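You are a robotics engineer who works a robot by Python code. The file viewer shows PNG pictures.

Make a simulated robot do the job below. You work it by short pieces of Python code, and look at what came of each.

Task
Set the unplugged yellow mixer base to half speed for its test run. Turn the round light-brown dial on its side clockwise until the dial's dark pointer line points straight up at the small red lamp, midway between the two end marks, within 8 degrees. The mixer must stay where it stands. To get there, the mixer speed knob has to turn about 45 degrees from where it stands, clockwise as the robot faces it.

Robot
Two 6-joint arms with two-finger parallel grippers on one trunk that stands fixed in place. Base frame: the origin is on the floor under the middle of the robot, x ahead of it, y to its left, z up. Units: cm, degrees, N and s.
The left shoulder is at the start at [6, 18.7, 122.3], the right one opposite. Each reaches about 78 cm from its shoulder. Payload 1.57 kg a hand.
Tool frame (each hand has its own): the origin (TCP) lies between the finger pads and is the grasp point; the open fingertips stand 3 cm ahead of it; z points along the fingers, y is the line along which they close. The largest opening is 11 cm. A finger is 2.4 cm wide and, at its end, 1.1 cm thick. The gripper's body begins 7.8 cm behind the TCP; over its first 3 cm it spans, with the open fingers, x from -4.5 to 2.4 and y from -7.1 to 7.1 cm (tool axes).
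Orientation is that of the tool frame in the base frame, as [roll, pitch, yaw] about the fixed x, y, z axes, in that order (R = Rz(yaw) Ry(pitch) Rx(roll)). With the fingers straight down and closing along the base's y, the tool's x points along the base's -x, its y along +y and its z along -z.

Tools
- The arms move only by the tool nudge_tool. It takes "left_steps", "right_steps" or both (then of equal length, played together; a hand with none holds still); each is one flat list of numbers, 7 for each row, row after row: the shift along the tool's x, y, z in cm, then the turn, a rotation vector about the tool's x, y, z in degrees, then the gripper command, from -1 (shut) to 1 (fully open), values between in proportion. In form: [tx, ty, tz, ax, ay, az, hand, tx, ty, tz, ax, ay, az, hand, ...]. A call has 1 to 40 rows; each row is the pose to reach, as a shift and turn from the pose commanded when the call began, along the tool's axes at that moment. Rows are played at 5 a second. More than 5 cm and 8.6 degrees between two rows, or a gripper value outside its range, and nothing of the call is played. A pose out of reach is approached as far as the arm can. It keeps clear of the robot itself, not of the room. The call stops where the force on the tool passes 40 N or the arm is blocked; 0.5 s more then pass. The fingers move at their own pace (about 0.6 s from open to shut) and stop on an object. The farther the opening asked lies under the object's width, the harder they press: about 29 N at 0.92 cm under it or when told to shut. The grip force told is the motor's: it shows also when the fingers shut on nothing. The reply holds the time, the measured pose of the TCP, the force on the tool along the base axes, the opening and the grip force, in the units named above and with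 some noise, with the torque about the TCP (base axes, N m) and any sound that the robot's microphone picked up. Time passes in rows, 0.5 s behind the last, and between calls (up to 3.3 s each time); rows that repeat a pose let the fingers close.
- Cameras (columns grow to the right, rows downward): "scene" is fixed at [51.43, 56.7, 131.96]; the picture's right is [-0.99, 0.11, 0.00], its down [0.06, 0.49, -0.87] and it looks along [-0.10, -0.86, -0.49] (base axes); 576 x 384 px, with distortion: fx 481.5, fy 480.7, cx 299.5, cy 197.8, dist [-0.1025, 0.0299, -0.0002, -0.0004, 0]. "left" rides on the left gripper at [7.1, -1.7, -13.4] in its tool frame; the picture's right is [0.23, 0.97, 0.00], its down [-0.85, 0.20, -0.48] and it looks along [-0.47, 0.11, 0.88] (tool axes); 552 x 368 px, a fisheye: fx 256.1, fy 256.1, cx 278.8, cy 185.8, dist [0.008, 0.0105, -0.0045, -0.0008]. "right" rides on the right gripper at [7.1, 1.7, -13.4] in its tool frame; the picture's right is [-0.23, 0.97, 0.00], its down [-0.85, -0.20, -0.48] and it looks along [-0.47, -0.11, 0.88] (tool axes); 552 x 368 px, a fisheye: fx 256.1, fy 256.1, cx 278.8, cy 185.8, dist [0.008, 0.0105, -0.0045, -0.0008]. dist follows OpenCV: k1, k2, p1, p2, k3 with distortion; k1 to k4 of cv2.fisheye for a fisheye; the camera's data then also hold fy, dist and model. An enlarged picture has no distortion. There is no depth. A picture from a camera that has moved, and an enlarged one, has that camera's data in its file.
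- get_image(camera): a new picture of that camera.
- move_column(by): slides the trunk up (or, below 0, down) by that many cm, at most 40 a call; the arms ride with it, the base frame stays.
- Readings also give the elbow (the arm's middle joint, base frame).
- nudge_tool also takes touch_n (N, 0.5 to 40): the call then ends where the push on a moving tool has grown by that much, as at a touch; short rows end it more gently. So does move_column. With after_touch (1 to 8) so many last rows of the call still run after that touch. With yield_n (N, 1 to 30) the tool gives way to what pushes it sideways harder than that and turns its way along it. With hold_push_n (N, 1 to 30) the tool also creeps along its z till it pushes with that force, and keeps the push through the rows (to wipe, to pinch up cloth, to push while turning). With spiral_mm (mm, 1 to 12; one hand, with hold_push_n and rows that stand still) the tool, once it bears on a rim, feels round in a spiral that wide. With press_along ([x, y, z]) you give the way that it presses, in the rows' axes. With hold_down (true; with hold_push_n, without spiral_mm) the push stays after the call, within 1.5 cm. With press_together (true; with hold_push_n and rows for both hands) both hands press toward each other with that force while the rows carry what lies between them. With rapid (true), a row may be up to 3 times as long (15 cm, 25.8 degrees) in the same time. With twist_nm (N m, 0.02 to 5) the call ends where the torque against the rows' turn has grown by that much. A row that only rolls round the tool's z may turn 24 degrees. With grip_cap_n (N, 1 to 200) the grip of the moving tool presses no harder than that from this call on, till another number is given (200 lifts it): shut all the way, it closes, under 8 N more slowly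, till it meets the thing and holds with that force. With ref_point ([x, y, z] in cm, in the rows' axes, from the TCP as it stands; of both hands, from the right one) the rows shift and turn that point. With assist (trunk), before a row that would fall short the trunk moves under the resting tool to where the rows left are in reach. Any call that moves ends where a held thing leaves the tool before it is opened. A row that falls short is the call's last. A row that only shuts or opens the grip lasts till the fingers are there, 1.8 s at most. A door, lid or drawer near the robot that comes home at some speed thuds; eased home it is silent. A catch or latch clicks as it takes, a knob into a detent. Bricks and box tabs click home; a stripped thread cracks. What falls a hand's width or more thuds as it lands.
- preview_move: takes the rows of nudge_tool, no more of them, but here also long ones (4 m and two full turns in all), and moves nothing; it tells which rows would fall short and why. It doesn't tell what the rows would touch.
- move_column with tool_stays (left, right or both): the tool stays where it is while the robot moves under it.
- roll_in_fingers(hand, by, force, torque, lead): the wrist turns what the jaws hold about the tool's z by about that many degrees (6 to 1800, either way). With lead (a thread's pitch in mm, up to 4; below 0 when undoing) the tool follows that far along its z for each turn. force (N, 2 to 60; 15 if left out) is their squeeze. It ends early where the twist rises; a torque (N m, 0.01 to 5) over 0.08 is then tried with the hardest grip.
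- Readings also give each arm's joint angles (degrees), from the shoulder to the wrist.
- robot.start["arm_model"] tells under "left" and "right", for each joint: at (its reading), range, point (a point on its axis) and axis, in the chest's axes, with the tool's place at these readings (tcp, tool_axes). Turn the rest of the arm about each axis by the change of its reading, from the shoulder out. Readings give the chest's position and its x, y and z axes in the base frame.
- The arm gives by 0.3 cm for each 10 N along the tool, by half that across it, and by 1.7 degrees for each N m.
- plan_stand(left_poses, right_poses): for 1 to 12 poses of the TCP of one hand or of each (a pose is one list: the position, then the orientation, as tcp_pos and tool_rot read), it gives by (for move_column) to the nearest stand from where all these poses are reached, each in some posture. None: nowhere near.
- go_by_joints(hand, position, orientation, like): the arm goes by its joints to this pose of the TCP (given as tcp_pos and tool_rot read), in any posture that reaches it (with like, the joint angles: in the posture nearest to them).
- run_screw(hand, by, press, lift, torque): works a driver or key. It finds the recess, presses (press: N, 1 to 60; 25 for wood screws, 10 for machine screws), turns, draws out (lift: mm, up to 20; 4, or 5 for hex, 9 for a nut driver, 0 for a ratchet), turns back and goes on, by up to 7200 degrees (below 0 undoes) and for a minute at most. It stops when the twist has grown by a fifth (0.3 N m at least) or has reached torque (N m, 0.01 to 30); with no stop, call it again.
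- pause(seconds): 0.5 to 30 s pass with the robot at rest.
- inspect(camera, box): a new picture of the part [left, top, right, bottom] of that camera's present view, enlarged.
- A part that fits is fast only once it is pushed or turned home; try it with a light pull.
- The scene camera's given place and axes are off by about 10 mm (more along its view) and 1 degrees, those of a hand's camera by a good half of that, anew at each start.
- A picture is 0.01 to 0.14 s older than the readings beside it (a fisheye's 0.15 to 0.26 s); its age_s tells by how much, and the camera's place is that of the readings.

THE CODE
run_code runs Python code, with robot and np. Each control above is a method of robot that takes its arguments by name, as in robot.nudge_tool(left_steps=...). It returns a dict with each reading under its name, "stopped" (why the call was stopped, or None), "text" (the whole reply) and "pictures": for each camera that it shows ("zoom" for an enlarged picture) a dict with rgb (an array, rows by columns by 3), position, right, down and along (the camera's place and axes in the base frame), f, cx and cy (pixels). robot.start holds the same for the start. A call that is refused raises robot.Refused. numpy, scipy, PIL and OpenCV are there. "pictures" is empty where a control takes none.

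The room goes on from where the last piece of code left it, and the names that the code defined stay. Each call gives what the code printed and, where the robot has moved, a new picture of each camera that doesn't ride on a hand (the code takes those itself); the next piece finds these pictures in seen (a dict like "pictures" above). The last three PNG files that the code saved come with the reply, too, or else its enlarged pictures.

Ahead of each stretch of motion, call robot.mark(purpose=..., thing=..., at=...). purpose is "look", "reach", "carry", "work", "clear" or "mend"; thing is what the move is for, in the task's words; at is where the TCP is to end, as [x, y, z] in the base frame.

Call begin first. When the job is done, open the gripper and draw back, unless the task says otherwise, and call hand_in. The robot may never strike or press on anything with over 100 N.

Request:
begin()

```text
The code runs in /workdir/runs/start0.
time_s: 0.0
left_tcp_pos: [44.2, 15.75, 109.17]
left_tool_rot: [-179.9, -0.1, 179.9]
left_wrist_force: [-0.5, 0.4, 0.0]
left_torque: [-0.01, 0.0, 0.01]
left_grip_width: 10.98
left_finger_force: 0.0
left_joint angles: [-4.5, 27.3, 0.0, 99.8, 0.0, 52.9, 4.4]
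left_elbow: [21.76, 17.58, 145.8]
right_tcp_pos: [50.56, -17.75, 102.61]
right_tool_rot: [-179.9, -0.2, 179.9]
right_wrist_force: [-0.2, 1.2, -0.5]
right_torque: [-0.01, 0.02, -0.01]
right_grip_width: 11.0
right_finger_force: 0.0
right_joint angles: [-1.4, 45.2, 0.0, 83.1, 0.0, 51.7, 1.4]
right_elbow: [28.64, -18.2, 139.99]
trunk travel left (down, up): [-75.1, 23.9]
chest position: [0.14, -0.08, 122.27]
chest axes: [[1.0, -0.0004, -0.0017], [0.0004, 1.0, 0.0], [0.0017, 0.0, 1.0]]
at 0 s; pictures: scene
```

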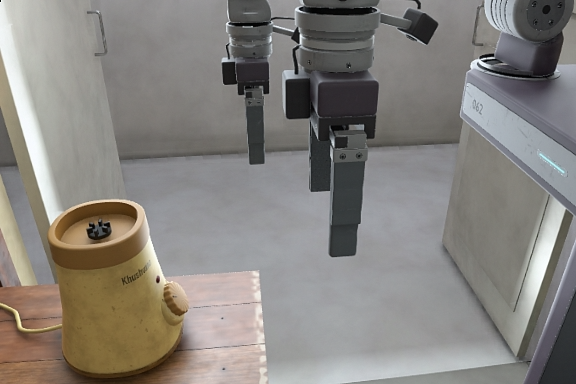

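```python
from PIL import Image
import json
print({k:v for k,v in robot.start.items() if k not in('pictures','text')})
def save(p,n,s=1):
    im=Image.fromarray(np.asarray(p['rgb']).astype('uint8'))
    if s!=1: im=im.resize((im.width*s,im.height*s),Image.LANCZOS)
    im.save(n)
def meta(p): return {k:v for k,v in p.items() if k!='rgb'}
z=robot.inspect(camera='scene',box=[120,245,220,345])
p=z['pictures']['zoom'];print(meta(p));save(p,'z0.png');z0=p
l=robot.get_image(camera='left')['pictures']['left'];save(l,'l0.png',2);print(meta(l))
r=robot.get_image(camera='right')['pictures']['right'];save(r,'r0.png',2);print(meta(r))
```

```text
{'stopped': None, 'time_s': 0.0, 'left_tcp_pos': [44.2, 15.75, 109.17], 'left_tool_rot': [-179.9, -0.1, 179.9], 'left_wrist_force': [-0.5, 0.4, 0.0], 'left_torque': [-0.01, 0.0, 0.01], 'left_grip_width': 10.98, 'left_finger_force': 0.0, 'left_joint angles': [-4.5, 27.3, 0.0, 99.8, 0.0, 52.9, 4.4], 'left_elbow': [21.76, 17.58, 145.8], 'right_tcp_pos': [50.56, -17.75, 102.61], 'right_tool_rot': [-179.9, -0.2, 179.9], 'right_wrist_force': [-0.2, 1.2, -0.5], 'right_torque': [-0.01, 0.02, -0.01], 'right_grip_width': 11.0, 'right_finger_force': 0.0, 'right_joint angles': [-1.4, 45.2, 0.0, 83.1, 0.0, 51.7, 1.4], 'right_elbow': [28.64, -18.2, 139.99], 'trunk travel left (down, up)': [-75.1, 23.9], 'chest position': [0.14, -0.08, 122.27], 'chest axes': [[1.0, -0.0004, -0.0017], [0.0004, 1.0, 0.0], [0.0017, 0.0, 1.0]], 'arm_model': {'left': {'at': [-4.46, 27.34, 0.0, 99.76, -0.01, 52.86, 4.44], 'range': [[-129.0, 129.0], [-18.0, 155.0], [0.0, 0.0], [2.0, 147.0], [-164.0, 164.0], [-55.0, 115.0], [-172.0, 172.0]], 'point': [[5.8, 18.74, -9.96], [5.79, 18.74, 0.04], [9.7, 18.43, 7.66], [21.78, 17.49, 23.92], [30.19, 16.83, 21.74], [43.8, 15.77, 11.46],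 [43.81, 15.77, 4.46]], 'axis': [[-0.0017, 0.0, 1.0], [0.0778, 0.997, 0.0001], [0.0, 0.0, 0.0], [0.0778, 0.997, 0.0001], [-0.7962, 0.0621, 0.6019], [0.0779, 0.997, 0.0002], [-0.0024, 0.0, 1.0]], 'slides': [False, False, False, False, False, False, False], 'tcp': [43.85, 15.77, -12.84], 'tool_axes': [[-1.0, 0.0004, -0.0024], [0.0004, 1.0, 0.0], [0.0024, 0.0, -1.0]]}, 'right': {'at': [-1.39, 45.18, 0.0, 83.11, -0.01, 51.66, 1.41], 'range': [[-129.0, 129.0], [-18.0, 155.0], [0.0, 0.0], [2.0, 147.0], [-164.0, 164.0], [-55.0, 115.0], [-172.0, 172.0]], 'point': [[5.8, -18.73, -9.96], [5.79, -18.73, 0.04], [11.85, -18.59, 6.1], [28.37, -18.19, 17.85], [36.75, -17.98, 15.51], [50.18, -17.66, 4.94], [50.19, -17.66, -2.06]], 'axis': [[0.0017, 0.0, -1.0], [-0.0242, 0.9997, -0.0001], [0.0, 0.0, 0.0], [-0.0242, 0.9997, -0.0001], [0.7857, 0.019, -0.6183], [-0.0243, 0.9997, -0.0002], [0.0025, -0.0001, -1.0]], 'slides': [False, False, False, False, False, False, False], 'tcp': [50.24, -17.66, -19.36], 'tool_axes': [[-1.0, 0.0003, -0.0025], [0.0003, 1.0, -0.0001], [0.0025, -0.0001, -1.0]]}}}
{'position': array([ 51.43,  56.7 , 131.96]), 'right': array([-0.9937,  0.1119,  0.    ]), 'down': array([ 0.0553,  0.4907, -0.8696]), 'along': array([-0.0973, -0.8641, -0.4938]), 'f': 1786.6, 'cx': 776.8, 'cy': -176.3, 'age_s': 0.094}
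{'position': array([ 36.93,  13.9 , 122.59]), 'right': array([-2.267e-01,  9.739e-01,  7.000e-04]), 'down': array([0.8555, 0.1988, 0.4781]), 'along': array([ 0.4655,  0.109 , -0.8784]), 'f': 256.1, 'cx': 278.8, 'cy': 185.8, 'fy': 256.1, 'dist': array([ 0.008 ,  0.0105, -0.0045, -0.0008]), 'model': 'fisheye', 'age_s': 0.235}
{'position': array([ 43.53, -16.04, 116.17]), 'right': array([ 2.265e-01,  9.740e-01, -2.000e-04]), 'down': array([ 0.8558, -0.1989,  0.4775]), 'along': array([ 0.4651, -0.1084, -0.8786]), 'f': 256.1, 'cx': 278.8, 'cy': 185.8, 'fy': 256.1, 'dist': array([ 0.008 ,  0.0105, -0.0045, -0.0008]), 'model': 'fisheye', 'age_s': 0.173}
at 0 s; pictures: z0.png, l0.png, r0.png
```

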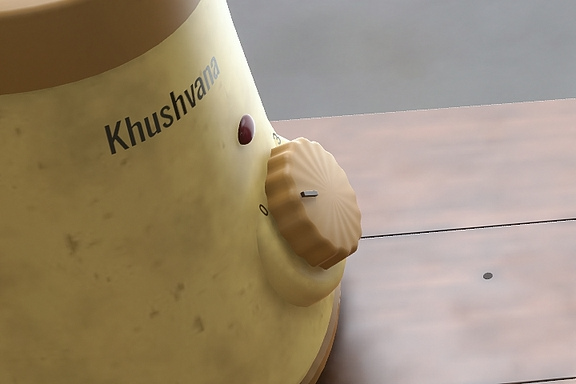

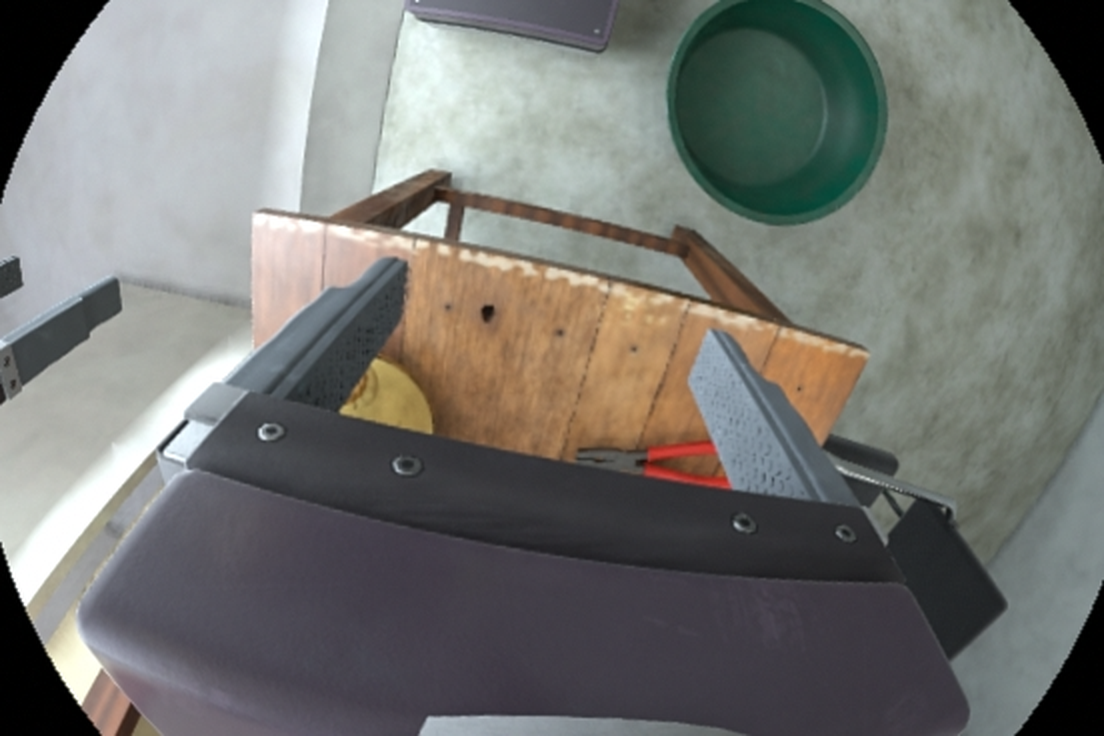

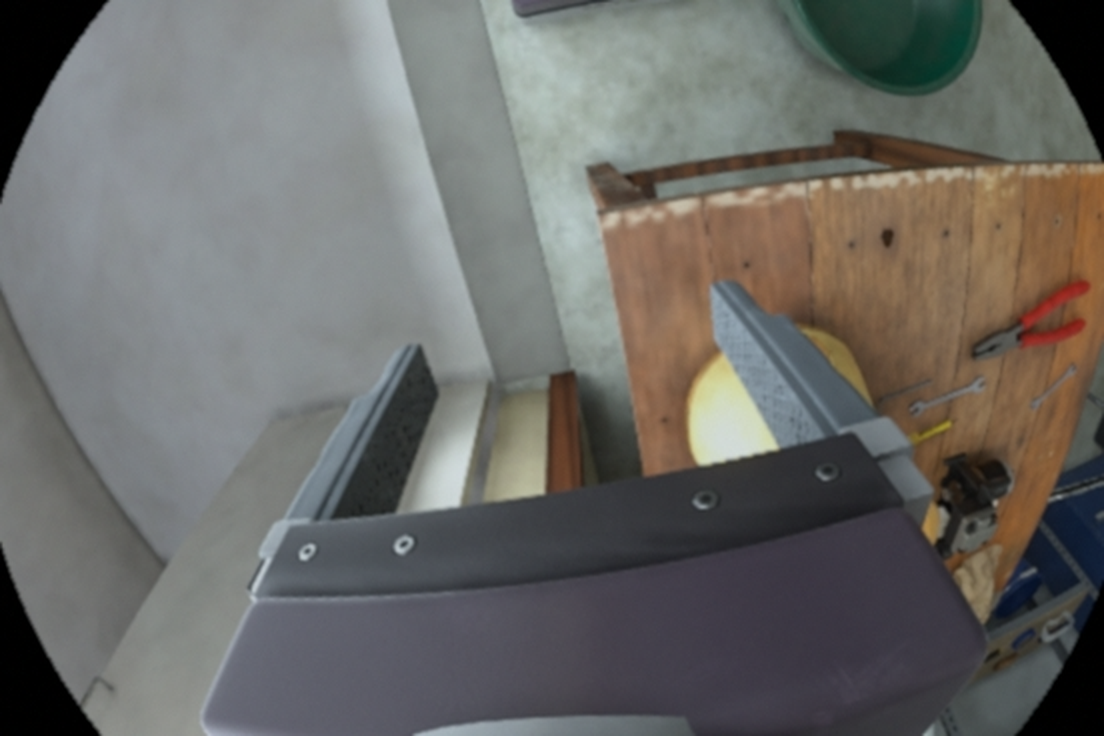

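```python
import cv2
from scipy.spatial.transform import Rotation as Rot
np.set_printoptions(precision=3,suppress=True)
def ray(p,u,v):
    K=np.array([[p['f'],0,p['cx']],[0,p.get('fy',p['f']),p['cy']],[0,0,1.]])
    pt=np.array([[[u,v]]],float)
    if p.get('model')=='fisheye': n=cv2.fisheye.undistortPoints(pt,K,np.array(p['dist'],float))[0,0]
    elif 'dist' in p: n=cv2.undistortPoints(pt,K,np.array(p['dist'],float))[0,0]
    else: n=np.array([(u-p['cx'])/p['f'],(v-p['cy'])/p['f']])
    d=n[0]*np.array(p['right'])+n[1]*np.array(p['down'])+np.array(p['along'])
    return np.array(p['position'],float),d/np.linalg.norm(d)
def proj(p,X):
    X=np.atleast_2d(X).astype(float)-np.array(p['position'])
    c=np.stack([X@np.array(p['right']),X@np.array(p['down']),X@np.array(p['along'])],1)
    K=np.array([[p['f'],0,p['cx']],[0,p.get('fy',p['f']),p['cy']],[0,0,1.]])
    if p.get('model')=='fisheye': return cv2.fisheye.projectPoints(c[None],np.zeros(3),np.zeros(3),K,np.array(p['dist'],float))[0][0]
    return cv2.projectPoints(c,np.zeros(3),np.zeros(3),K,np.array(p.get('dist',np.zeros(5)),float))[0][:,0]
def tri(rs):
    A=np.zeros((3,3));b=np.zeros(3)
    for o,d in rs:
        M=np.eye(3)-np.outer(d,d);A+=M;b+=M@o
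    X=np.linalg.solve(A,b)
    return X,[np.linalg.norm(np.cross(X-o,d)) for o,d in rs]
s0=robot.get_image(camera='scene')['pictures']['scene'];print(meta(s0));save(s0,'s0.png',2)
print(tri([ray(s0,259,270),ray(r,299,106.5),ray(l,126.5,105.5)]))
print(tri([ray(z0,487,275),ray(r,746/2,264/2)]))
z1=robot.inspect(camera='scene',box=[0,185,290,384])['pictures']['zoom'];save(z1,'z1.png',2);print(meta(z1))
z2=robot.inspect(camera='left',box=[140,160,240,230])['pictures']['zoom'];save(z2,'z2.png',2);print(meta(z2))
```

```text
{'position': array([ 51.43,  56.7 , 131.96]), 'right': array([-0.994,  0.112,  0.   ]), 'down': array([ 0.055,  0.491, -0.87 ]), 'along': array([-0.097, -0.864, -0.494]), 'f': 481.5, 'cx': 299.5, 'cy': 197.8, 'fy': 480.7, 'dist': array([-0.102,  0.03 , -0.   , -0.   ,  0.   ]), 'model': 'radial', 'age_s': 0.094}
(array([ 51.066, -14.684,  76.092]), [np.float64(0.11797414913391291), np.float64(0.5899272229922754), np.float64(0.5151837780261038)])
(array([57.933, -3.069, 75.906]), [np.float64(0.39725549360313633), np.float64(0.39725549360315493)])
{'position': array([ 51.43,  56.7 , 131.96]), 'right': array([-0.994,  0.112,  0.   ]), 'down': array([ 0.055,  0.491, -0.87 ]), 'along': array([-0.097, -0.864, -0.494]), 'f': 882.2, 'cx': 577.8, 'cy': 24.1, 'age_s': 0.094}
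{'position': array([ 36.93,  13.9 , 122.59]), 'right': array([-0.227,  0.974,  0.001]), 'down': array([0.856, 0.199, 0.478]), 'along': array([ 0.466,  0.109, -0.878]), 'f': 1216.0, 'cx': 737.7, 'cy': 226.5, 'age_s': 0.235}
at 0 s; pictures: s0.png, z1.png, z2.png
```

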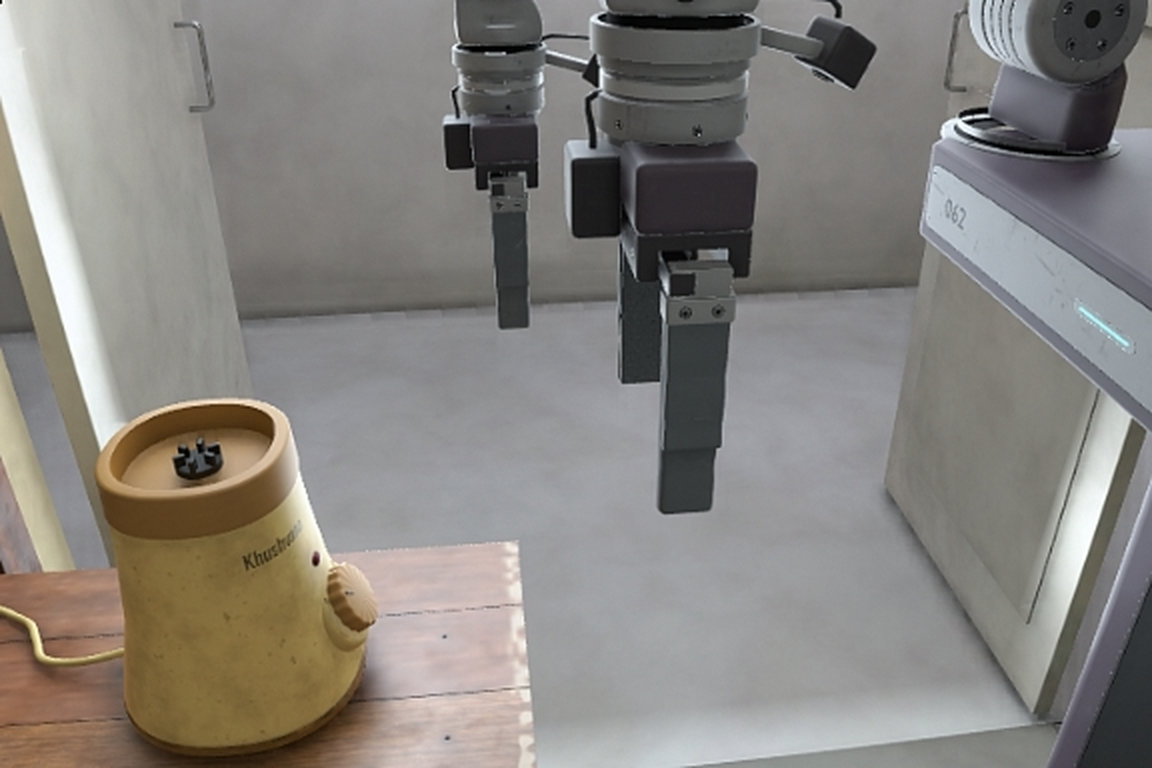

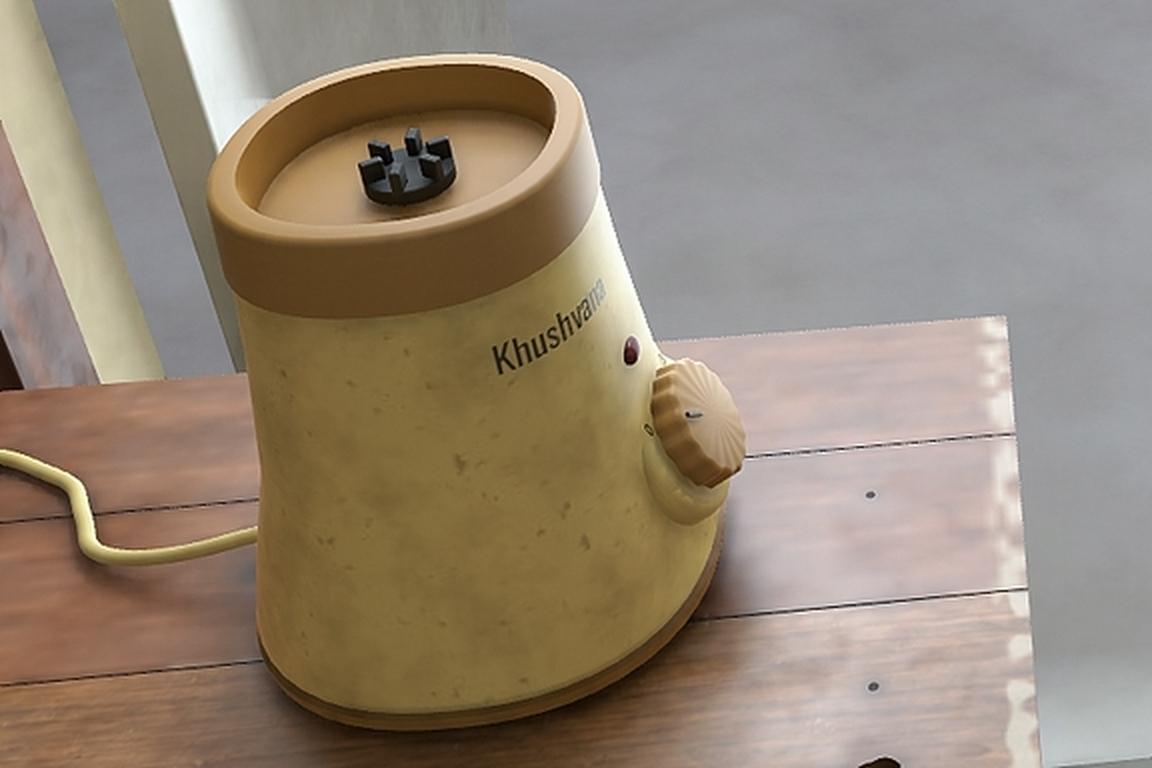

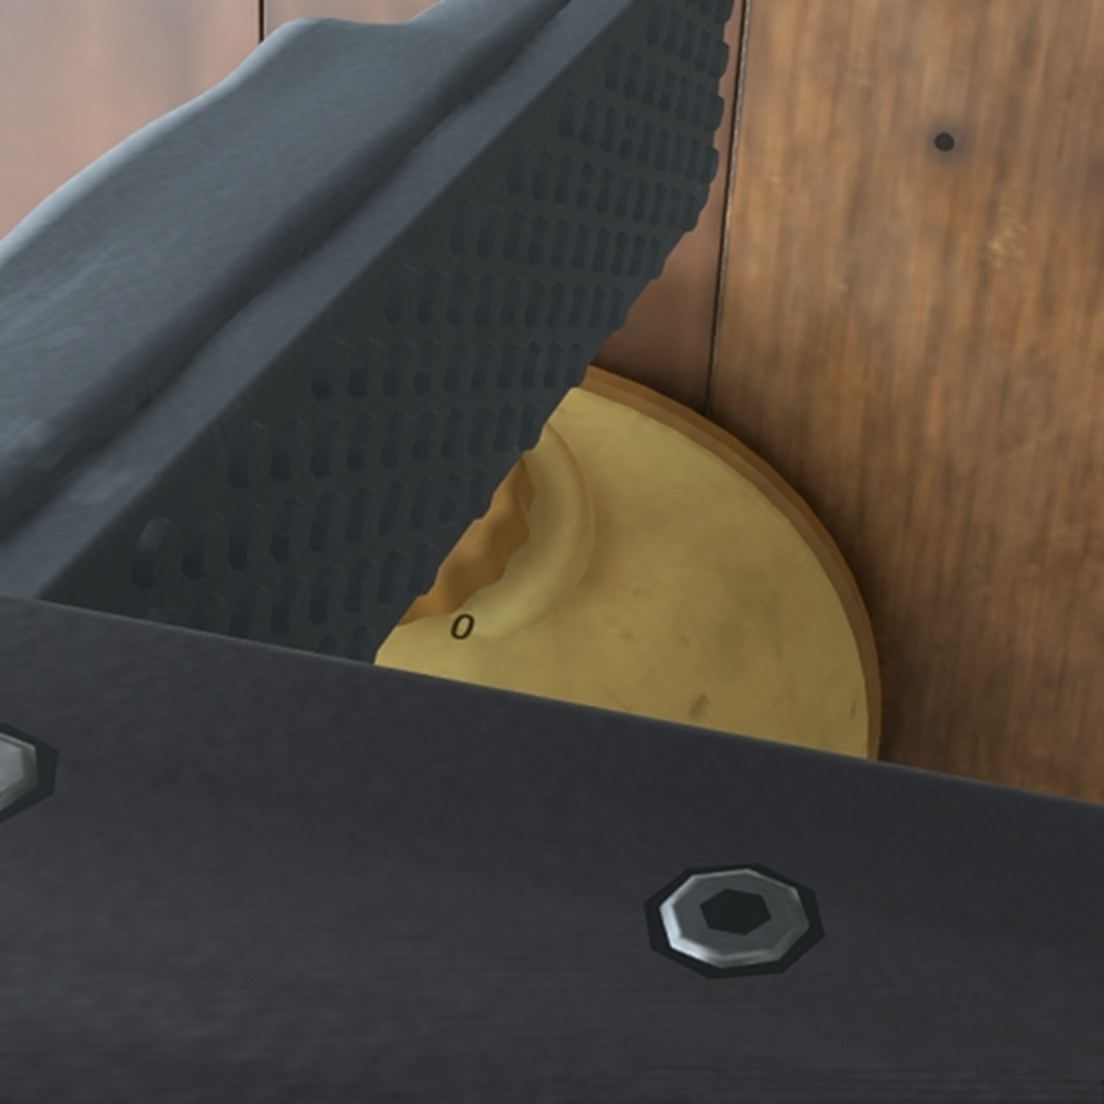

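```python
print('zero',tri([ray(z0,263.5,210),ray(z2,231,313.5)]))
print('nail',tri([ray(z1,873/2,687/2),ray(z2,944/2,142/2)]))
def onz(p,u,v,z):
    o,d=ray(p,u,v);return o+d*(z-o[2])/d[2]
for uv in [(262,660),(300,705),(360,726),(440,731),(520,720),(600,690),(660,650),(700,605),(720,555)]:
    print(onz(z1,uv[0]/2,uv[1]/2,76.3))
for uv in [(595,366),(700,410),(780,472),(840,550),(875,650),(880,750)]:
    print(onz(z2,uv[0]/2,uv[1]/2,76.3))
z3=robot.inspect(camera='right',box=[330,135,450,245])['pictures']['zoom'];save(z3,'z3.png',2);print(meta(z3))
z4=robot.inspect(camera='scene',box=[145,270,200,325])['pictures']['zoom'];save(z4,'z4.png',2);print(meta(z4))
```

```text
zero (array([65.545,  0.88 , 83.753]), [np.float64(0.04171463617776158), np.float64(0.041714636177748676)])
nail (array([57.206,  7.448, 75.47 ]), [np.float64(0.06384432485508545), np.float64(0.06384432485510487)])
[81.183  4.169 76.3  ]
[79.015  6.61  76.3  ]
[76.442  7.885 76.3  ]
[73.358  8.463 76.3  ]
[70.439  8.282 76.3  ]
[67.626  7.174 76.3  ]
[65.562  5.423 76.3  ]
[64.236  3.22  76.3  ]
[63.699  0.501 76.3  ]
[63.645  0.946 76.3  ]
[64.203  3.201 76.3  ]
[65.344  5.015 76.3  ]
[67.027  6.494 76.3  ]
[69.491  7.543 76.3  ]
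[72.231  7.965 76.3  ]
{'position': array([ 43.53, -16.04, 116.17]), 'right': array([ 0.227,  0.974, -0.   ]), 'down': array([ 0.856, -0.199,  0.477]), 'along': array([ 0.465, -0.108, -0.879]), 'f': 921.9, 'cx': -186.8, 'cy': 257.1, 'age_s': 0.173}
{'position': array([ 51.43,  56.7 , 131.96]), 'right': array([-0.994,  0.112,  0.   ]), 'down': array([ 0.055,  0.491, -0.87 ]), 'along': array([-0.097, -0.864, -0.494]), 'f': 3251.3, 'cx': 1156.8, 'cy': -491.8, 'age_s': 0.094}
at 0 s; pictures: z3.png, z4.png
```

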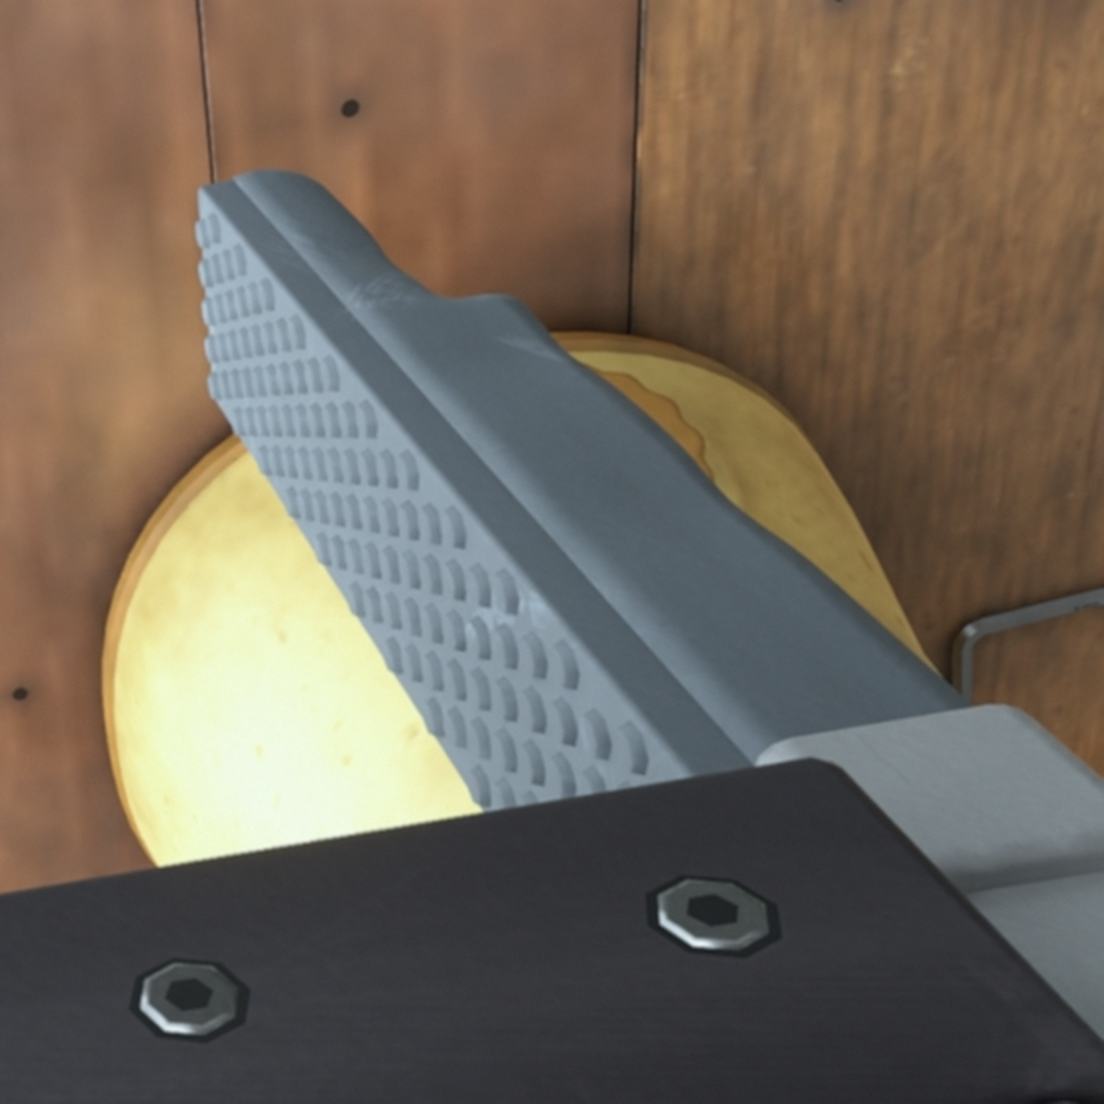

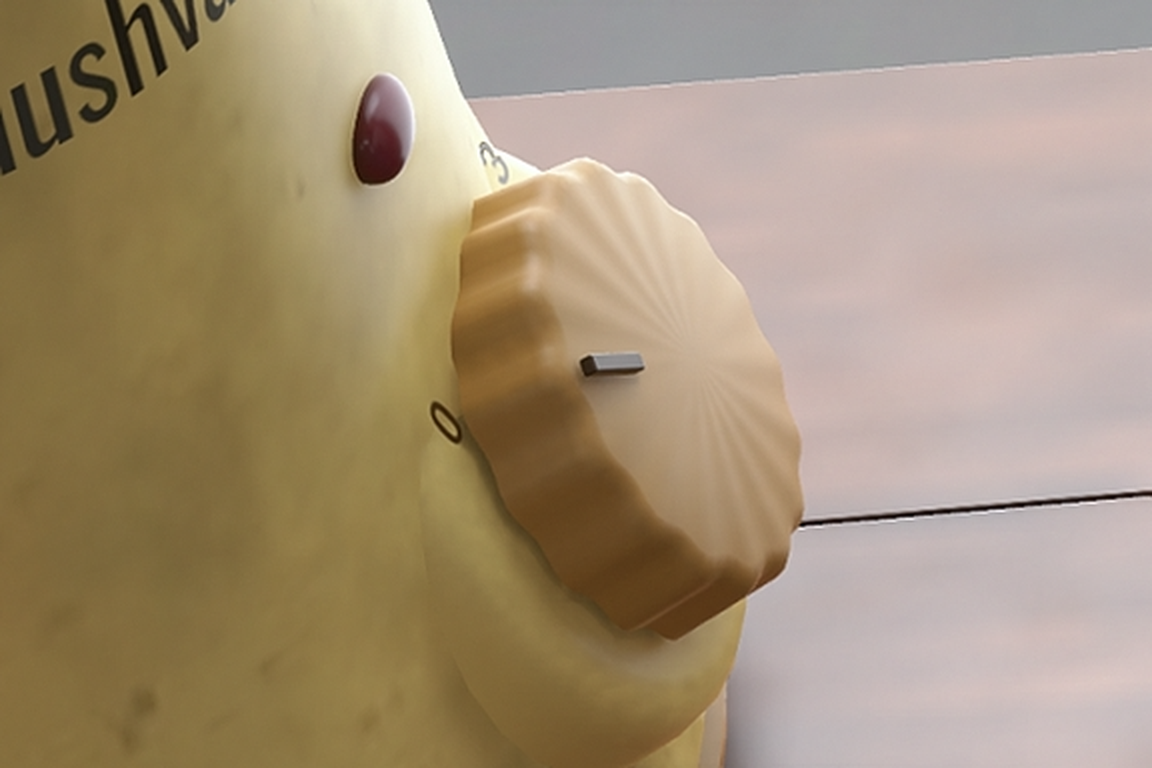

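```python
from scipy.optimize import least_squares
def nrm(az,el):
    az,el=np.radians([az,el]);return np.array([-np.cos(el)*np.cos(az),-np.cos(el)*np.sin(az),np.sin(el)])
def onplane(p,u,v,C,n):
    o,d=ray(p,u,v);return o+d*((C-o)@n)/(d@n)
rim=np.array([(585,158),(635,175),(690,220),(740,286),(778,360),(800,445),(802,512),(783,553),(752,567),(715,560),(668,525),(615,460),(578,380),(548,300),(535,235),(548,180)])/2
o,d=ray(z4,668/2,362/2)
for yy in [-1,-2]:
    def f(x):
        C=np.array([x[0],yy,x[1]]);n=nrm(x[2],x[3])
        return [np.linalg.norm(onplane(z4,u,v,C,n)-C)-x[4] for u,v in rim]
    s=least_squares(f,[63.5,83,0,20,2.5]);print(yy,s.x,np.std(s.fun))
    C=np.array([s.x[0],yy,s.x[1]]);n=nrm(s.x[2],s.x[3])
    up=np.array([0,0,1.])-n*n[2];up/=np.linalg.norm(up);rt=np.cross(up,n)
    print('n',n,'rt',rt)
    print([round(np.degrees(np.arctan2((onplane(z4,u,v,C,n)-C)@rt,(onplane(z4,u,v,C,n)-C)@up))) for u,v in rim])
    for h in [0.1,0.2,0.3,0.4]:
        print(h,[((onplane(z4,u/2,v/2,C+h*n,n)-C)@np.array([rt,up]).T) for u,v in [(700,365),(592,358),(642,356)]])
    for h in [-1,-1.3,-1.6,-1.9]:
        print(h,[((onplane(z4,u/2,v/2,C+h*n,n)-C)@np.array([rt,up]).T) for u,v in [(446,422),(495,162),(385,130),(452,335),(500,500),(625,630)]])
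# mixer base circle
P=[onz(z1,u/2,v/2,76.0) for u,v in [(262,660),(300,705),(360,726),(440,731),(520,720),(600,690),(660,650),(700,605),(720,555)]]
P2=[onz(z3,u/2,v/2,76.0) for u,v in [(150,865),(115,785),(102,680),(125,565),(180,480),(230,435),(560,333),(640,337),(720,362)]]
for Q in (P,P2):
    Q=np.array(Q);s=least_squares(lambda x:np.hypot(Q[:,0]-x[0],Q[:,1]-x[1])-x[2],[72,0,9]);print(s.x,np.std(s.fun))
```

```text
-1 [63.442 82.815  2.524 27.996  2.514] 0.043148052804226594
n [-0.882 -0.039  0.469] rt [ 0.044 -0.999  0.   ]
[41, 66, 91, 115, 136, 162, -175, -152, -131, -113, -93, -71, -49, -26, -8, 16]
0.1 [array([ 0.174, -0.33 ]), array([-1.452,  1.516]), array([-0.634,  0.685])]
0.2 [array([-0.013, -0.204]), array([-1.634,  1.635]), array([-0.817,  0.807])]
0.3 [array([-0.199, -0.079]), array([-1.815,  1.755]), array([-1.001,  0.929])]
0.4 [array([-0.385,  0.046]), array([-1.996,  1.874]), array([-1.185,  1.051])]
-1 [array([-2.611,  2.443]), array([1.972, 2.217]), array([0.683, 4.045]), array([-1.29 ,  2.534]), array([-2.926,  1.441]), array([-2.954, -0.824])]
-1.3 [array([-2.097,  2.106]), array([2.529, 1.877]), array([1.228, 3.722]), array([-0.764,  2.197]), array([-2.415,  1.094]), array([-2.443, -1.192])]
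-1.6 [array([-1.582,  1.768]), array([3.085, 1.537]), array([1.772, 3.399]), array([-0.238,  1.86 ]), array([-1.904,  0.747]), array([-1.932, -1.561])]
-1.9 [array([-1.068,  1.43 ]), array([3.642, 1.197]), array([2.317, 3.075]), array([0.289, 1.523]), array([-1.393,  0.4  ]), array([-1.421, -1.929])]
-2 [63.651 81.963  2.524 27.996  2.558] 0.04389585267955062
n [-0.882 -0.039  0.469] rt [ 0.044 -0.999  0.   ]
[41, 66, 91, 115, 136, 162, -175, -152, -131, -113, -93, -71, -49, -26, -8, 16]
0.1 [array([ 0.18 , -0.338]), array([-1.474,  1.54 ]), array([-0.641,  0.694])]
0.2 [array([-0.006, -0.212]), array([-1.656,  1.659]), array([-0.825,  0.817])]
0.3 [array([-0.193, -0.087]), array([-1.837,  1.779]), array([-1.009,  0.939])]
0.4 [array([-0.379,  0.038]), array([-2.018,  1.898]), array([-1.192,  1.061])]
-1 [array([-2.686,  2.505]), array([1.974, 2.275]), array([0.663, 4.133]), array([-1.343,  2.598]), array([-3.006,  1.486]), array([-3.034, -0.817])]
-1.3 [array([-2.172,  2.167]), array([2.531, 1.935]), array([1.208, 3.81 ]), array([-0.817,  2.261]), array([-2.495,  1.139]), array([-2.524, -1.185])]
-1.6 [array([-1.657,  1.83 ]), array([3.087, 1.595]), array([1.753, 3.487]), array([-0.29 ,  1.924]), array([-1.984,  0.792]), array([-2.013, -1.554])]
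-1.9 [array([-1.143,  1.492]), array([3.644, 1.255]), array([2.297, 3.164]), array([0.236, 1.587]), array([-1.473,  0.445]), array([-1.502, -1.922])]
[73.089 -1.243  9.64 ] 0.13168907019919507
[74.011 -0.943  9.494] 0.1702615306719923
at 0 s; pictures: none, as the robot has not moved
```

```python
AM=robot.start['arm_model']
chest=np.array(robot.start['chest position']);CA=np.array(robot.start['chest axes']).T
def fk(hand,q,dz=0,pts=False):
    m=AM[hand];R=np.eye(3);t=np.zeros(3);P=[]
    for i in range(7):
        a=np.array(m['axis'][i]);p=np.array(m['point'][i]);P.append(CA@(R@p+t)+chest+[0,0,dz])
        if np.linalg.norm(a)<.5: continue
        Ri=Rot.from_rotvec(a/np.linalg.norm(a)*np.radians(q[i]-m['at'][i])).as_matrix()
        t=R@(p-Ri@p)+t;R=R@Ri
    X=CA@(R@np.array(m['tcp'])+t)+chest+[0,0,dz];RR=CA@R@np.array(m['tool_axes']).T
    return (X,RR,P) if pts else (X,RR)
def ik(hand,X,R,q0,dz=0):
    idx=[0,1,3,4,5,6]
    def f(x):
        q=np.zeros(7);q[idx]=x;a,b=fk(hand,q,dz)
        return np.r_[a-X,30*Rot.from_matrix(b@R.T).as_rotvec()]
    s=least_squares(f,np.array(q0,float)[idx]);q=np.zeros(7);q[idx]=s.x;return q,round(float(np.linalg.norm(s.fun)),3)
def toolR(n,roll):
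    z=-n;x=np.array([0,0,-1.]);x=x-z*(x@z);x/=np.linalg.norm(x);y=np.cross(z,x)
    return np.stack([x,y,z],1)@Rot.from_euler('z',roll,degrees=True).as_matrix()
def eul(R): return Rot.from_matrix(R).as_euler('xyz',degrees=True)
C=np.array([63.5,-1.4,82.5]);n=nrm(1.5,28)
qs=np.array(robot.start['right_joint angles'])
print(fk('right',qs))
for dz in [0,-10,-20]:
  for back,roll in [(9,-33),(2,-33),(2,12),(10,12)]:
    print(dz,back,roll,ik('right',C+back*n,toolR(n,roll),[-25,90,0,70,30,-40,-30],dz),ik('right',C+back*n,toolR(n,roll),[-25,90,0,70,150,40,-150],dz))
qg,_=ik('right',C+9*n,toolR(n,-33),[-25,90,0,70,30,-40,-30])
for s_ in np.linspace(0,1,11):
    X,R,P=fk('right',qs+(qg-qs)*s_,pts=True);print(round(s_,1),X,R[:,2],P[3],P[5])
print(robot.plan_stand(right_poses=[list(C+b*n)+list(eul(toolR(n,ro))) for b,ro in [(9,-33),(2,-33),(2,12),(10,12)]])['text'])
```

```text
(array([ 50.323, -17.749, 102.813]), array([[-1.,  0., -0.],
       [ 0.,  1.,  0.],
       [ 0.,  0., -1.]]))
0 9 -33 (array([-30.58 ,  81.603,   0.   ,  96.939,  29.442, -60.732, -33.81 ]), 0.0) (array([ -30.576,   81.626,    0.   ,   96.944,  209.427,   60.747,
       -213.795]), 0.0)
0 2 -33 (array([-26.079,  91.456,   0.   ,  73.436,  29.33 , -48.508, -41.312]), 0.0) (array([ -26.078,   91.477,    0.   ,   73.438,  209.315,   48.52 ,
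       -221.297]), 0.0)
0 2 12 (array([-26.086,  91.461,   0.   ,  73.428,  29.34 , -48.506,   3.683]), 0.0) (array([ -26.085,   91.483,    0.   ,   73.43 ,  209.325,   48.518,
       -176.301]), 0.0)
0 10 12 (array([-31.357,  80.458,   0.   ,  99.784,  29.766, -62.214,  12.138]), 0.0) (array([ -31.353,   80.481,    0.   ,   99.789,  209.752,   62.23 ,
       -167.847]), 0.0)
-10 9 -33 (array([-30.578,  61.974,   0.   , 112.042,  30.819, -56.816, -36.467]), 0.0) (array([ -30.576,   61.995,    0.   ,  112.057,  210.801,   56.838,
       -216.445]), 0.0)
-10 2 -33 (array([-26.078,  71.688,   0.   ,  92.457,  29.659, -47.857, -41.806]), 0.0) (array([ -26.077,   71.706,    0.   ,   92.47 ,  209.64 ,   47.876,
       -221.785]), 0.0)
-10 2 12 (array([-26.085,  71.692,   0.   ,  92.451,  29.668, -47.857,   3.19 ]), 0.0) (array([ -26.084,   71.711,    0.   ,   92.464,  209.649,   47.875,
       -176.788]), 0.0)
-10 10 12 (array([-31.355,  60.708,   0.   , 114.536,  31.227, -57.906,   9.211]), 0.0) (array([ -31.353,   60.73 ,    0.   ,  114.551,  211.209,   57.928,
       -170.767]), 0.0)
-20 9 -33 (array([-30.575,  42.723,   0.   , 119.396,  35.983, -46.863, -44.788]), 0.0) (array([ -30.577,   42.741,    0.   ,  119.42 ,  215.959,   46.889,
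       -224.755]), 0.0)
-20 2 -33 (array([-26.076,  53.809,   0.   , 102.323,  33.971, -41.04 , -47.836]), 0.0) (array([ -26.078,   53.824,    0.   ,  102.345,  213.946,   41.063,
       -227.804]), 0.0)
-20 2 12 (array([-26.083,  53.813,   0.   , 102.319,  33.98 , -41.042,  -2.839]), 0.0) (array([ -26.085,   53.829,    0.   ,  102.341,  213.955,   41.065,
       -182.808]), 0.0)
-20 10 12 (array([-31.352,  41.168,   0.   , 121.579,  36.555, -47.508,   0.46 ]), 0.0) (array([ -31.354,   41.187,    0.   ,  121.602,  216.531,   47.534,
       -179.506]), 0.0)
0.0 [ 50.323 -17.749 102.813] [-0.  0. -1.] [ 28.539 -18.277 140.064] [ 50.325 -17.752 127.113]
0.1 [ 52.654 -14.494  99.64 ] [ 0.106  0.041 -0.994] [ 29.562 -17.045 138.592] [ 50.078 -15.503 123.782]
0.2 [ 54.549 -11.435  96.81 ] [ 0.209  0.077 -0.975] [ 30.42  -15.72  137.054] [ 49.466 -13.308 120.499]
0.3 [56.02  -8.694 94.313] [ 0.309  0.103 -0.945] [ 31.104 -14.321 135.456] [ 48.502 -11.211 117.283]
0.4 [57.08  -6.361 92.14 ] [ 0.406  0.119 -0.906] [ 31.606 -12.868 133.806] [ 47.207  -9.25  114.155]
0.5 [57.746 -4.492 90.293] [ 0.5    0.122 -0.858] [ 31.921 -11.381 132.108] [ 45.604  -7.465 111.131]
0.6 [58.031 -3.104 88.786] [ 0.589  0.114 -0.8  ] [ 32.047  -9.883 130.372] [ 43.722  -5.888 108.228]
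0.7 [57.945 -2.184 87.643] [ 0.673  0.097 -0.733] [ 31.983  -8.395 128.603] [ 41.594  -4.548 105.463]
0.8 [57.5   -1.684 86.898] [ 0.751  0.073 -0.656] [ 31.731  -6.938 126.808] [ 39.257  -3.471 102.851]
0.9 [56.702 -1.525 86.583] [ 0.821  0.047 -0.569] [ 31.296  -5.533 124.995] [ 36.748  -2.675 100.404]
1.0 [55.556 -1.608 86.725] [ 0.883  0.023 -0.469] [ 30.684  -4.201 123.171] [34.109 -2.176 98.136]
by: -10.0
at 0 s; pictures: scene
```

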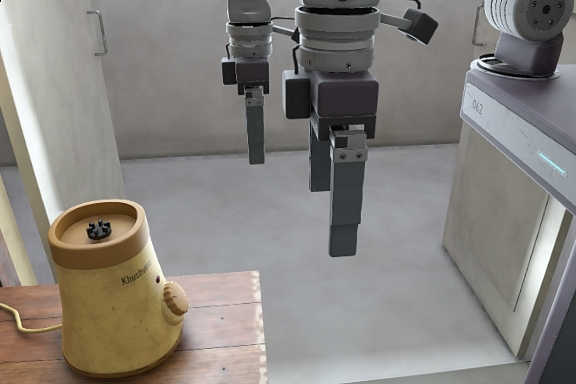

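```python
for dz in [-14,-16,-18]:
    print(dz,[ik('right',C+b*n,toolR(n,ro),[-25,90,0,70,30,-40,-30],dz)[0][5].round(1) for b,ro in [(8.5,-33),(2,-33),(12,12)]])
dz=-16
qg,_=ik('right',C+8.5*n,toolR(n,-34),[-25,90,0,70,30,-40,-30],dz);print(qg)
for s_ in np.linspace(0,1,11):
    X,R,P=fk('right',qs+(qg-qs)*s_,dz,pts=True)
    tips=np.array([X+R@[a,b,3] for a in(-1.2,1.2) for b in(-6.6,6.6)])
    print(round(s_,1),X,'tip minz',tips[:,2].min().round(1),'maxx',tips[:,0].max().round(1),'cam',X+R@[7.1,1.7,-13.4],'wrist',P[5])
```

```text
-14 [np.float64(-53.0), np.float64(-45.8), np.float64(-56.1)]
-16 [np.float64(-51.0), np.float64(-44.4), np.float64(-53.8)]
-18 [np.float64(-48.9), np.float64(-42.8), np.float64(-51.3)]
[-30.206  51.033   0.    116.216  33.023 -51.037 -41.829]
0.0 [ 50.323 -17.749  86.813] tip minz 83.8 maxx 51.5 cam [ 43.224 -16.046 100.214] wrist [ 50.325 -17.752 111.113]
0.1 [ 52.106 -14.449  85.301] tip minz 81.9 maxx 54.2 cam [ 43.472 -13.956  97.874] wrist [ 49.467 -15.578 109.431]
0.2 [ 53.609 -11.386  84.172] tip minz 80.6 maxx 56.5 cam [ 43.624 -11.928  95.699] wrist [ 48.407 -13.498 107.814]
0.3 [54.837 -8.66  83.394] tip minz 79.9 maxx 58.4 cam [ 43.675 -10.033  93.708] wrist [ 47.157 -11.534 106.268]
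0.4 [55.798 -6.343 82.939] tip minz 79.6 maxx 60.0 cam [43.625 -8.336 91.922] wrist [ 45.733  -9.701 104.8  ]
0.5 [56.497 -4.479 82.785] tip minz 79.4 maxx 61.1 cam [43.473 -6.896 90.36 ] wrist [ 44.151  -8.015 103.414]
0.6 [56.936 -3.085 82.92 ] tip minz 79.2 maxx 61.9 cam [43.215 -5.758 89.041] wrist [ 42.43   -6.488 102.116]
0.7 [57.111 -2.149 83.345] tip minz 79.2 maxx 62.3 cam [42.848 -4.953 87.99 ] wrist [ 40.589  -5.133 100.912]
0.8 [57.018 -1.634 84.069] tip minz 79.4 maxx 62.3 cam [42.366 -4.492 87.236] wrist [38.648 -3.957 99.806]
0.9 [56.65  -1.477 85.111] tip minz 80.0 maxx 61.8 cam [41.763 -4.368 86.81 ] wrist [36.628 -2.966 98.801]
1.0 [55.998 -1.596 86.491] tip minz 80.9 maxx 61.0 cam [41.028 -4.55  86.745] wrist [34.551 -2.165 97.901]
at 0 s; pictures: none, as the robot has not moved
```

```python
Xp=C+9.5*n;Rp=toolR(n,-11)
qg,_=ik('right',Xp,Rp,[-25,90,0,70,30,-40,-30],-16);print(qg)
robot.mark(purpose='reach',thing='mixer speed dial',at=[float(v) for v in Xp])
a=robot.move_column(by=-16);print(a['text'])
if a['stopped'] is None:
    a=robot.go_by_joints(hand='right',position=[float(v) for v in Xp],orientation=[float(v) for v in eul(Rp)],like=[float(v) for v in qg]);print(a['text'])
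    r1=robot.get_image(camera='right')['pictures']['right'];save(r1,'r1.png',2);print(meta(r1))
    u,v=proj(r1,C)[0];print(u,v)
    h1=robot.inspect(camera='right',box=[int(u-55),int(v-65),int(u+55),int(v+45)])['pictures']['zoom'];save(h1,'h1.png',2);print(meta(h1))
```

```text
[-30.96   49.596   0.    118.562  33.471 -51.886 -18.363]
time_s: 2.5
left_tcp_pos: [44.26, 15.68, 93.25]
left_tool_rot: [-179.9, -0.1, 179.9]
left_wrist_force: [-0.9, 0.2, 0.1]
left_torque: [0.01, 0.01, 0.03]
left_grip_width: 10.98
left_finger_force: 0.0
left_joint angles: [-4.5, 27.4, 0.0, 99.7, 0.0, 52.9, 4.4]
left_elbow: [21.99, 17.73, 130.22]
right_tcp_pos: [50.55, -17.7, 86.66]
right_tool_rot: [-179.9, -0.2, 179.9]
right_wrist_force: [0.3, -0.9, -0.3]
right_torque: [0.0, -0.02, -0.02]
right_grip_width: 11.0
right_finger_force: 0.1
right_joint angles: [-1.4, 45.2, 0.0, 83.1, 0.0, 51.7, 1.5]
right_elbow: [28.41, -18.33, 123.82]
trunk travel left (down, up): [-59.1, 39.9]
chest position: [0.22, -0.06, 106.3]
chest axes: [[1.0, 0.0, -0.0016], [0.0, 1.0, 0.0], [0.0016, 0.0, 1.0]]
time_s: 5.7
left_tcp_pos: [44.29, 15.86, 93.14]
left_tool_rot: [-179.9, -0.1, 179.9]
left_wrist_force: [-0.1, -0.4, 0.0]
left_torque: [-0.01, 0.04, 0.03]
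left_grip_width: 10.98
left_finger_force: 0.1
left_joint angles: [-4.4, 27.5, 0.0, 99.6, 0.0, 53.0, 4.4]
left_elbow: [21.93, 17.64, 130.18]
right_tcp_pos: [55.18, -1.62, 86.83]
right_tool_rot: [-160.4, 60.1, -156.2]
right_wrist_force: [0.4, 0.5, 0.1]
right_torque: [-0.03, 0.02, 0.0]
right_grip_width: 11.0
right_finger_force: 0.2
right_joint angles: [-30.9, 49.4, 0.0, 119.1, 33.3, -52.2, -18.0]
right_elbow: [26.52, -6.66, 122.48]
trunk travel left (down, up): [-59.1, 39.9]
chest position: [0.18, 0.17, 106.28]
chest axes: [[1.0, 0.0, -0.0015], [0.0, 1.0, -0.0005], [0.0015, 0.0005, 1.0]]
{'position': array([39.97, -1.7 , 86.7 ]), 'right': array([-0.007,  0.999,  0.035]), 'down': array([-0.01 , -0.035,  0.999]), 'along': array([1.   , 0.007, 0.01 ]), 'f': 256.1, 'cx': 278.8, 'cy': 185.8, 'fy': 256.1, 'dist': array([ 0.008,  0.011, -0.004, -0.001]), 'model': 'fisheye', 'age_s': 0.189}
278.61384344300296 137.95398113808363
{'position': array([39.97, -1.7 , 86.7 ]), 'right': array([-0.007,  0.999,  0.035]), 'down': array([-0.01 , -0.035,  0.999]), 'along': array([1.   , 0.007, 0.01 ]), 'f': 1179.5, 'cx': 279.9, 'cy': 569.6, 'age_s': 0.189}
at 6 s; pictures: scene, r1.png, h1.png
```

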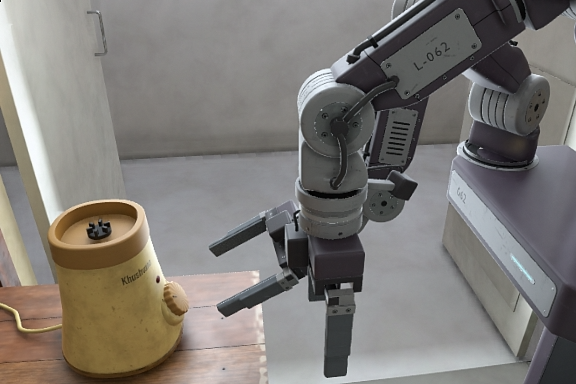

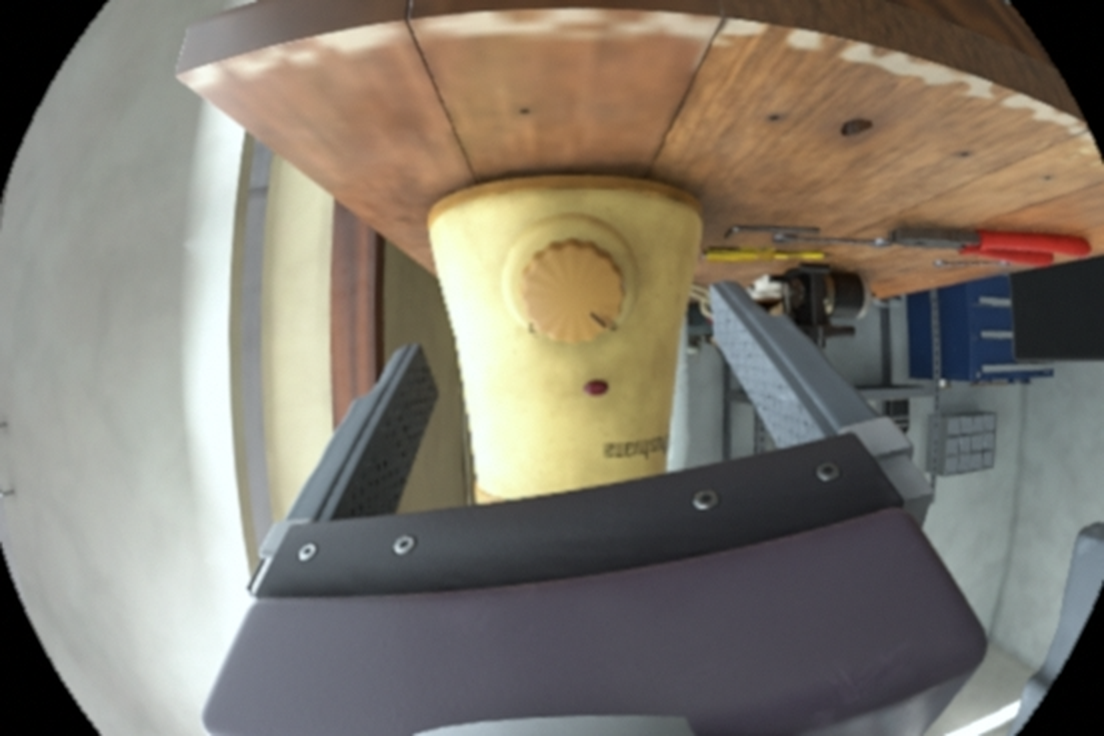

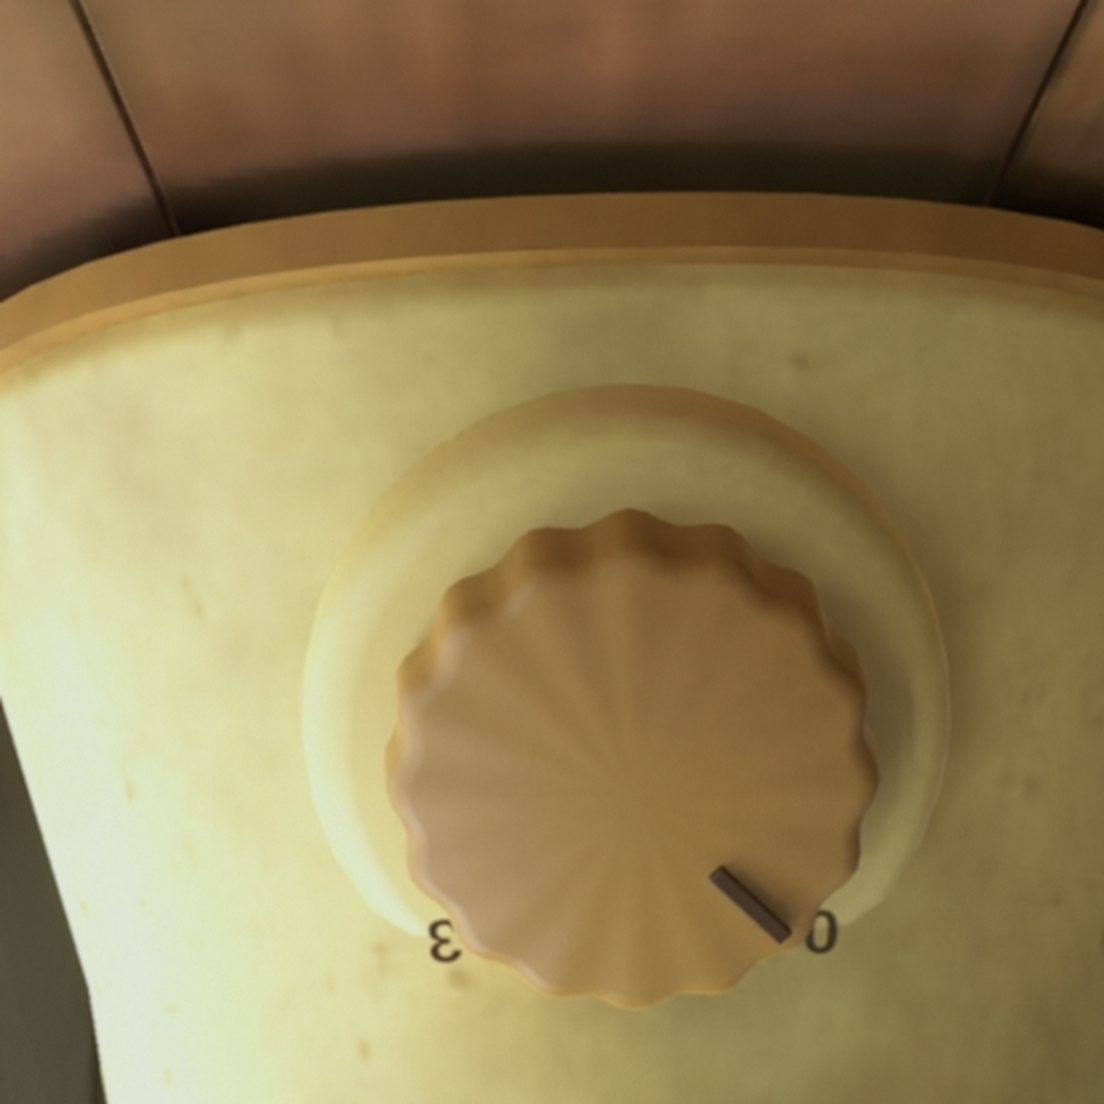

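```python
h2=robot.inspect(camera='right',box=[237,108,337,208])['pictures']['zoom'];save(h2,'h2.png',2);print(meta(h2))
h3=robot.inspect(camera='right',box=[185,70,385,270])['pictures']['zoom'];save(h3,'h3.png',2);print(meta(h3))
z5=robot.inspect(camera='scene',box=[140,225,290,325])['pictures']['zoom'];save(z5,'z5.png',2);print(meta(z5))
```

```text
{'position': array([39.97, -1.7 , 86.7 ]), 'right': array([-0.007,  0.999,  0.035]), 'down': array([-0.01 , -0.035,  0.999]), 'along': array([1.   , 0.007, 0.01 ]), 'f': 1351.8, 'cx': 229.5, 'cy': 431.6, 'age_s': 0.189}
{'position': array([39.97, -1.7 , 86.7 ]), 'right': array([-0.007,  0.999,  0.035]), 'down': array([-0.01 , -0.035,  0.999]), 'along': array([1.   , 0.007, 0.01 ]), 'f': 623.1, 'cx': 256.8, 'cy': 323.7, 'age_s': 0.189}
{'position': array([ 51.43,  56.7 , 131.96]), 'right': array([-0.994,  0.112,  0.   ]), 'down': array([ 0.055,  0.491, -0.87 ]), 'along': array([-0.097, -0.864, -0.494]), 'f': 1803.4, 'cx': 609.7, 'cy': -102.2, 'age_s': 0.043}
at 6 s; pictures: h2.png, h3.png, z5.png
```

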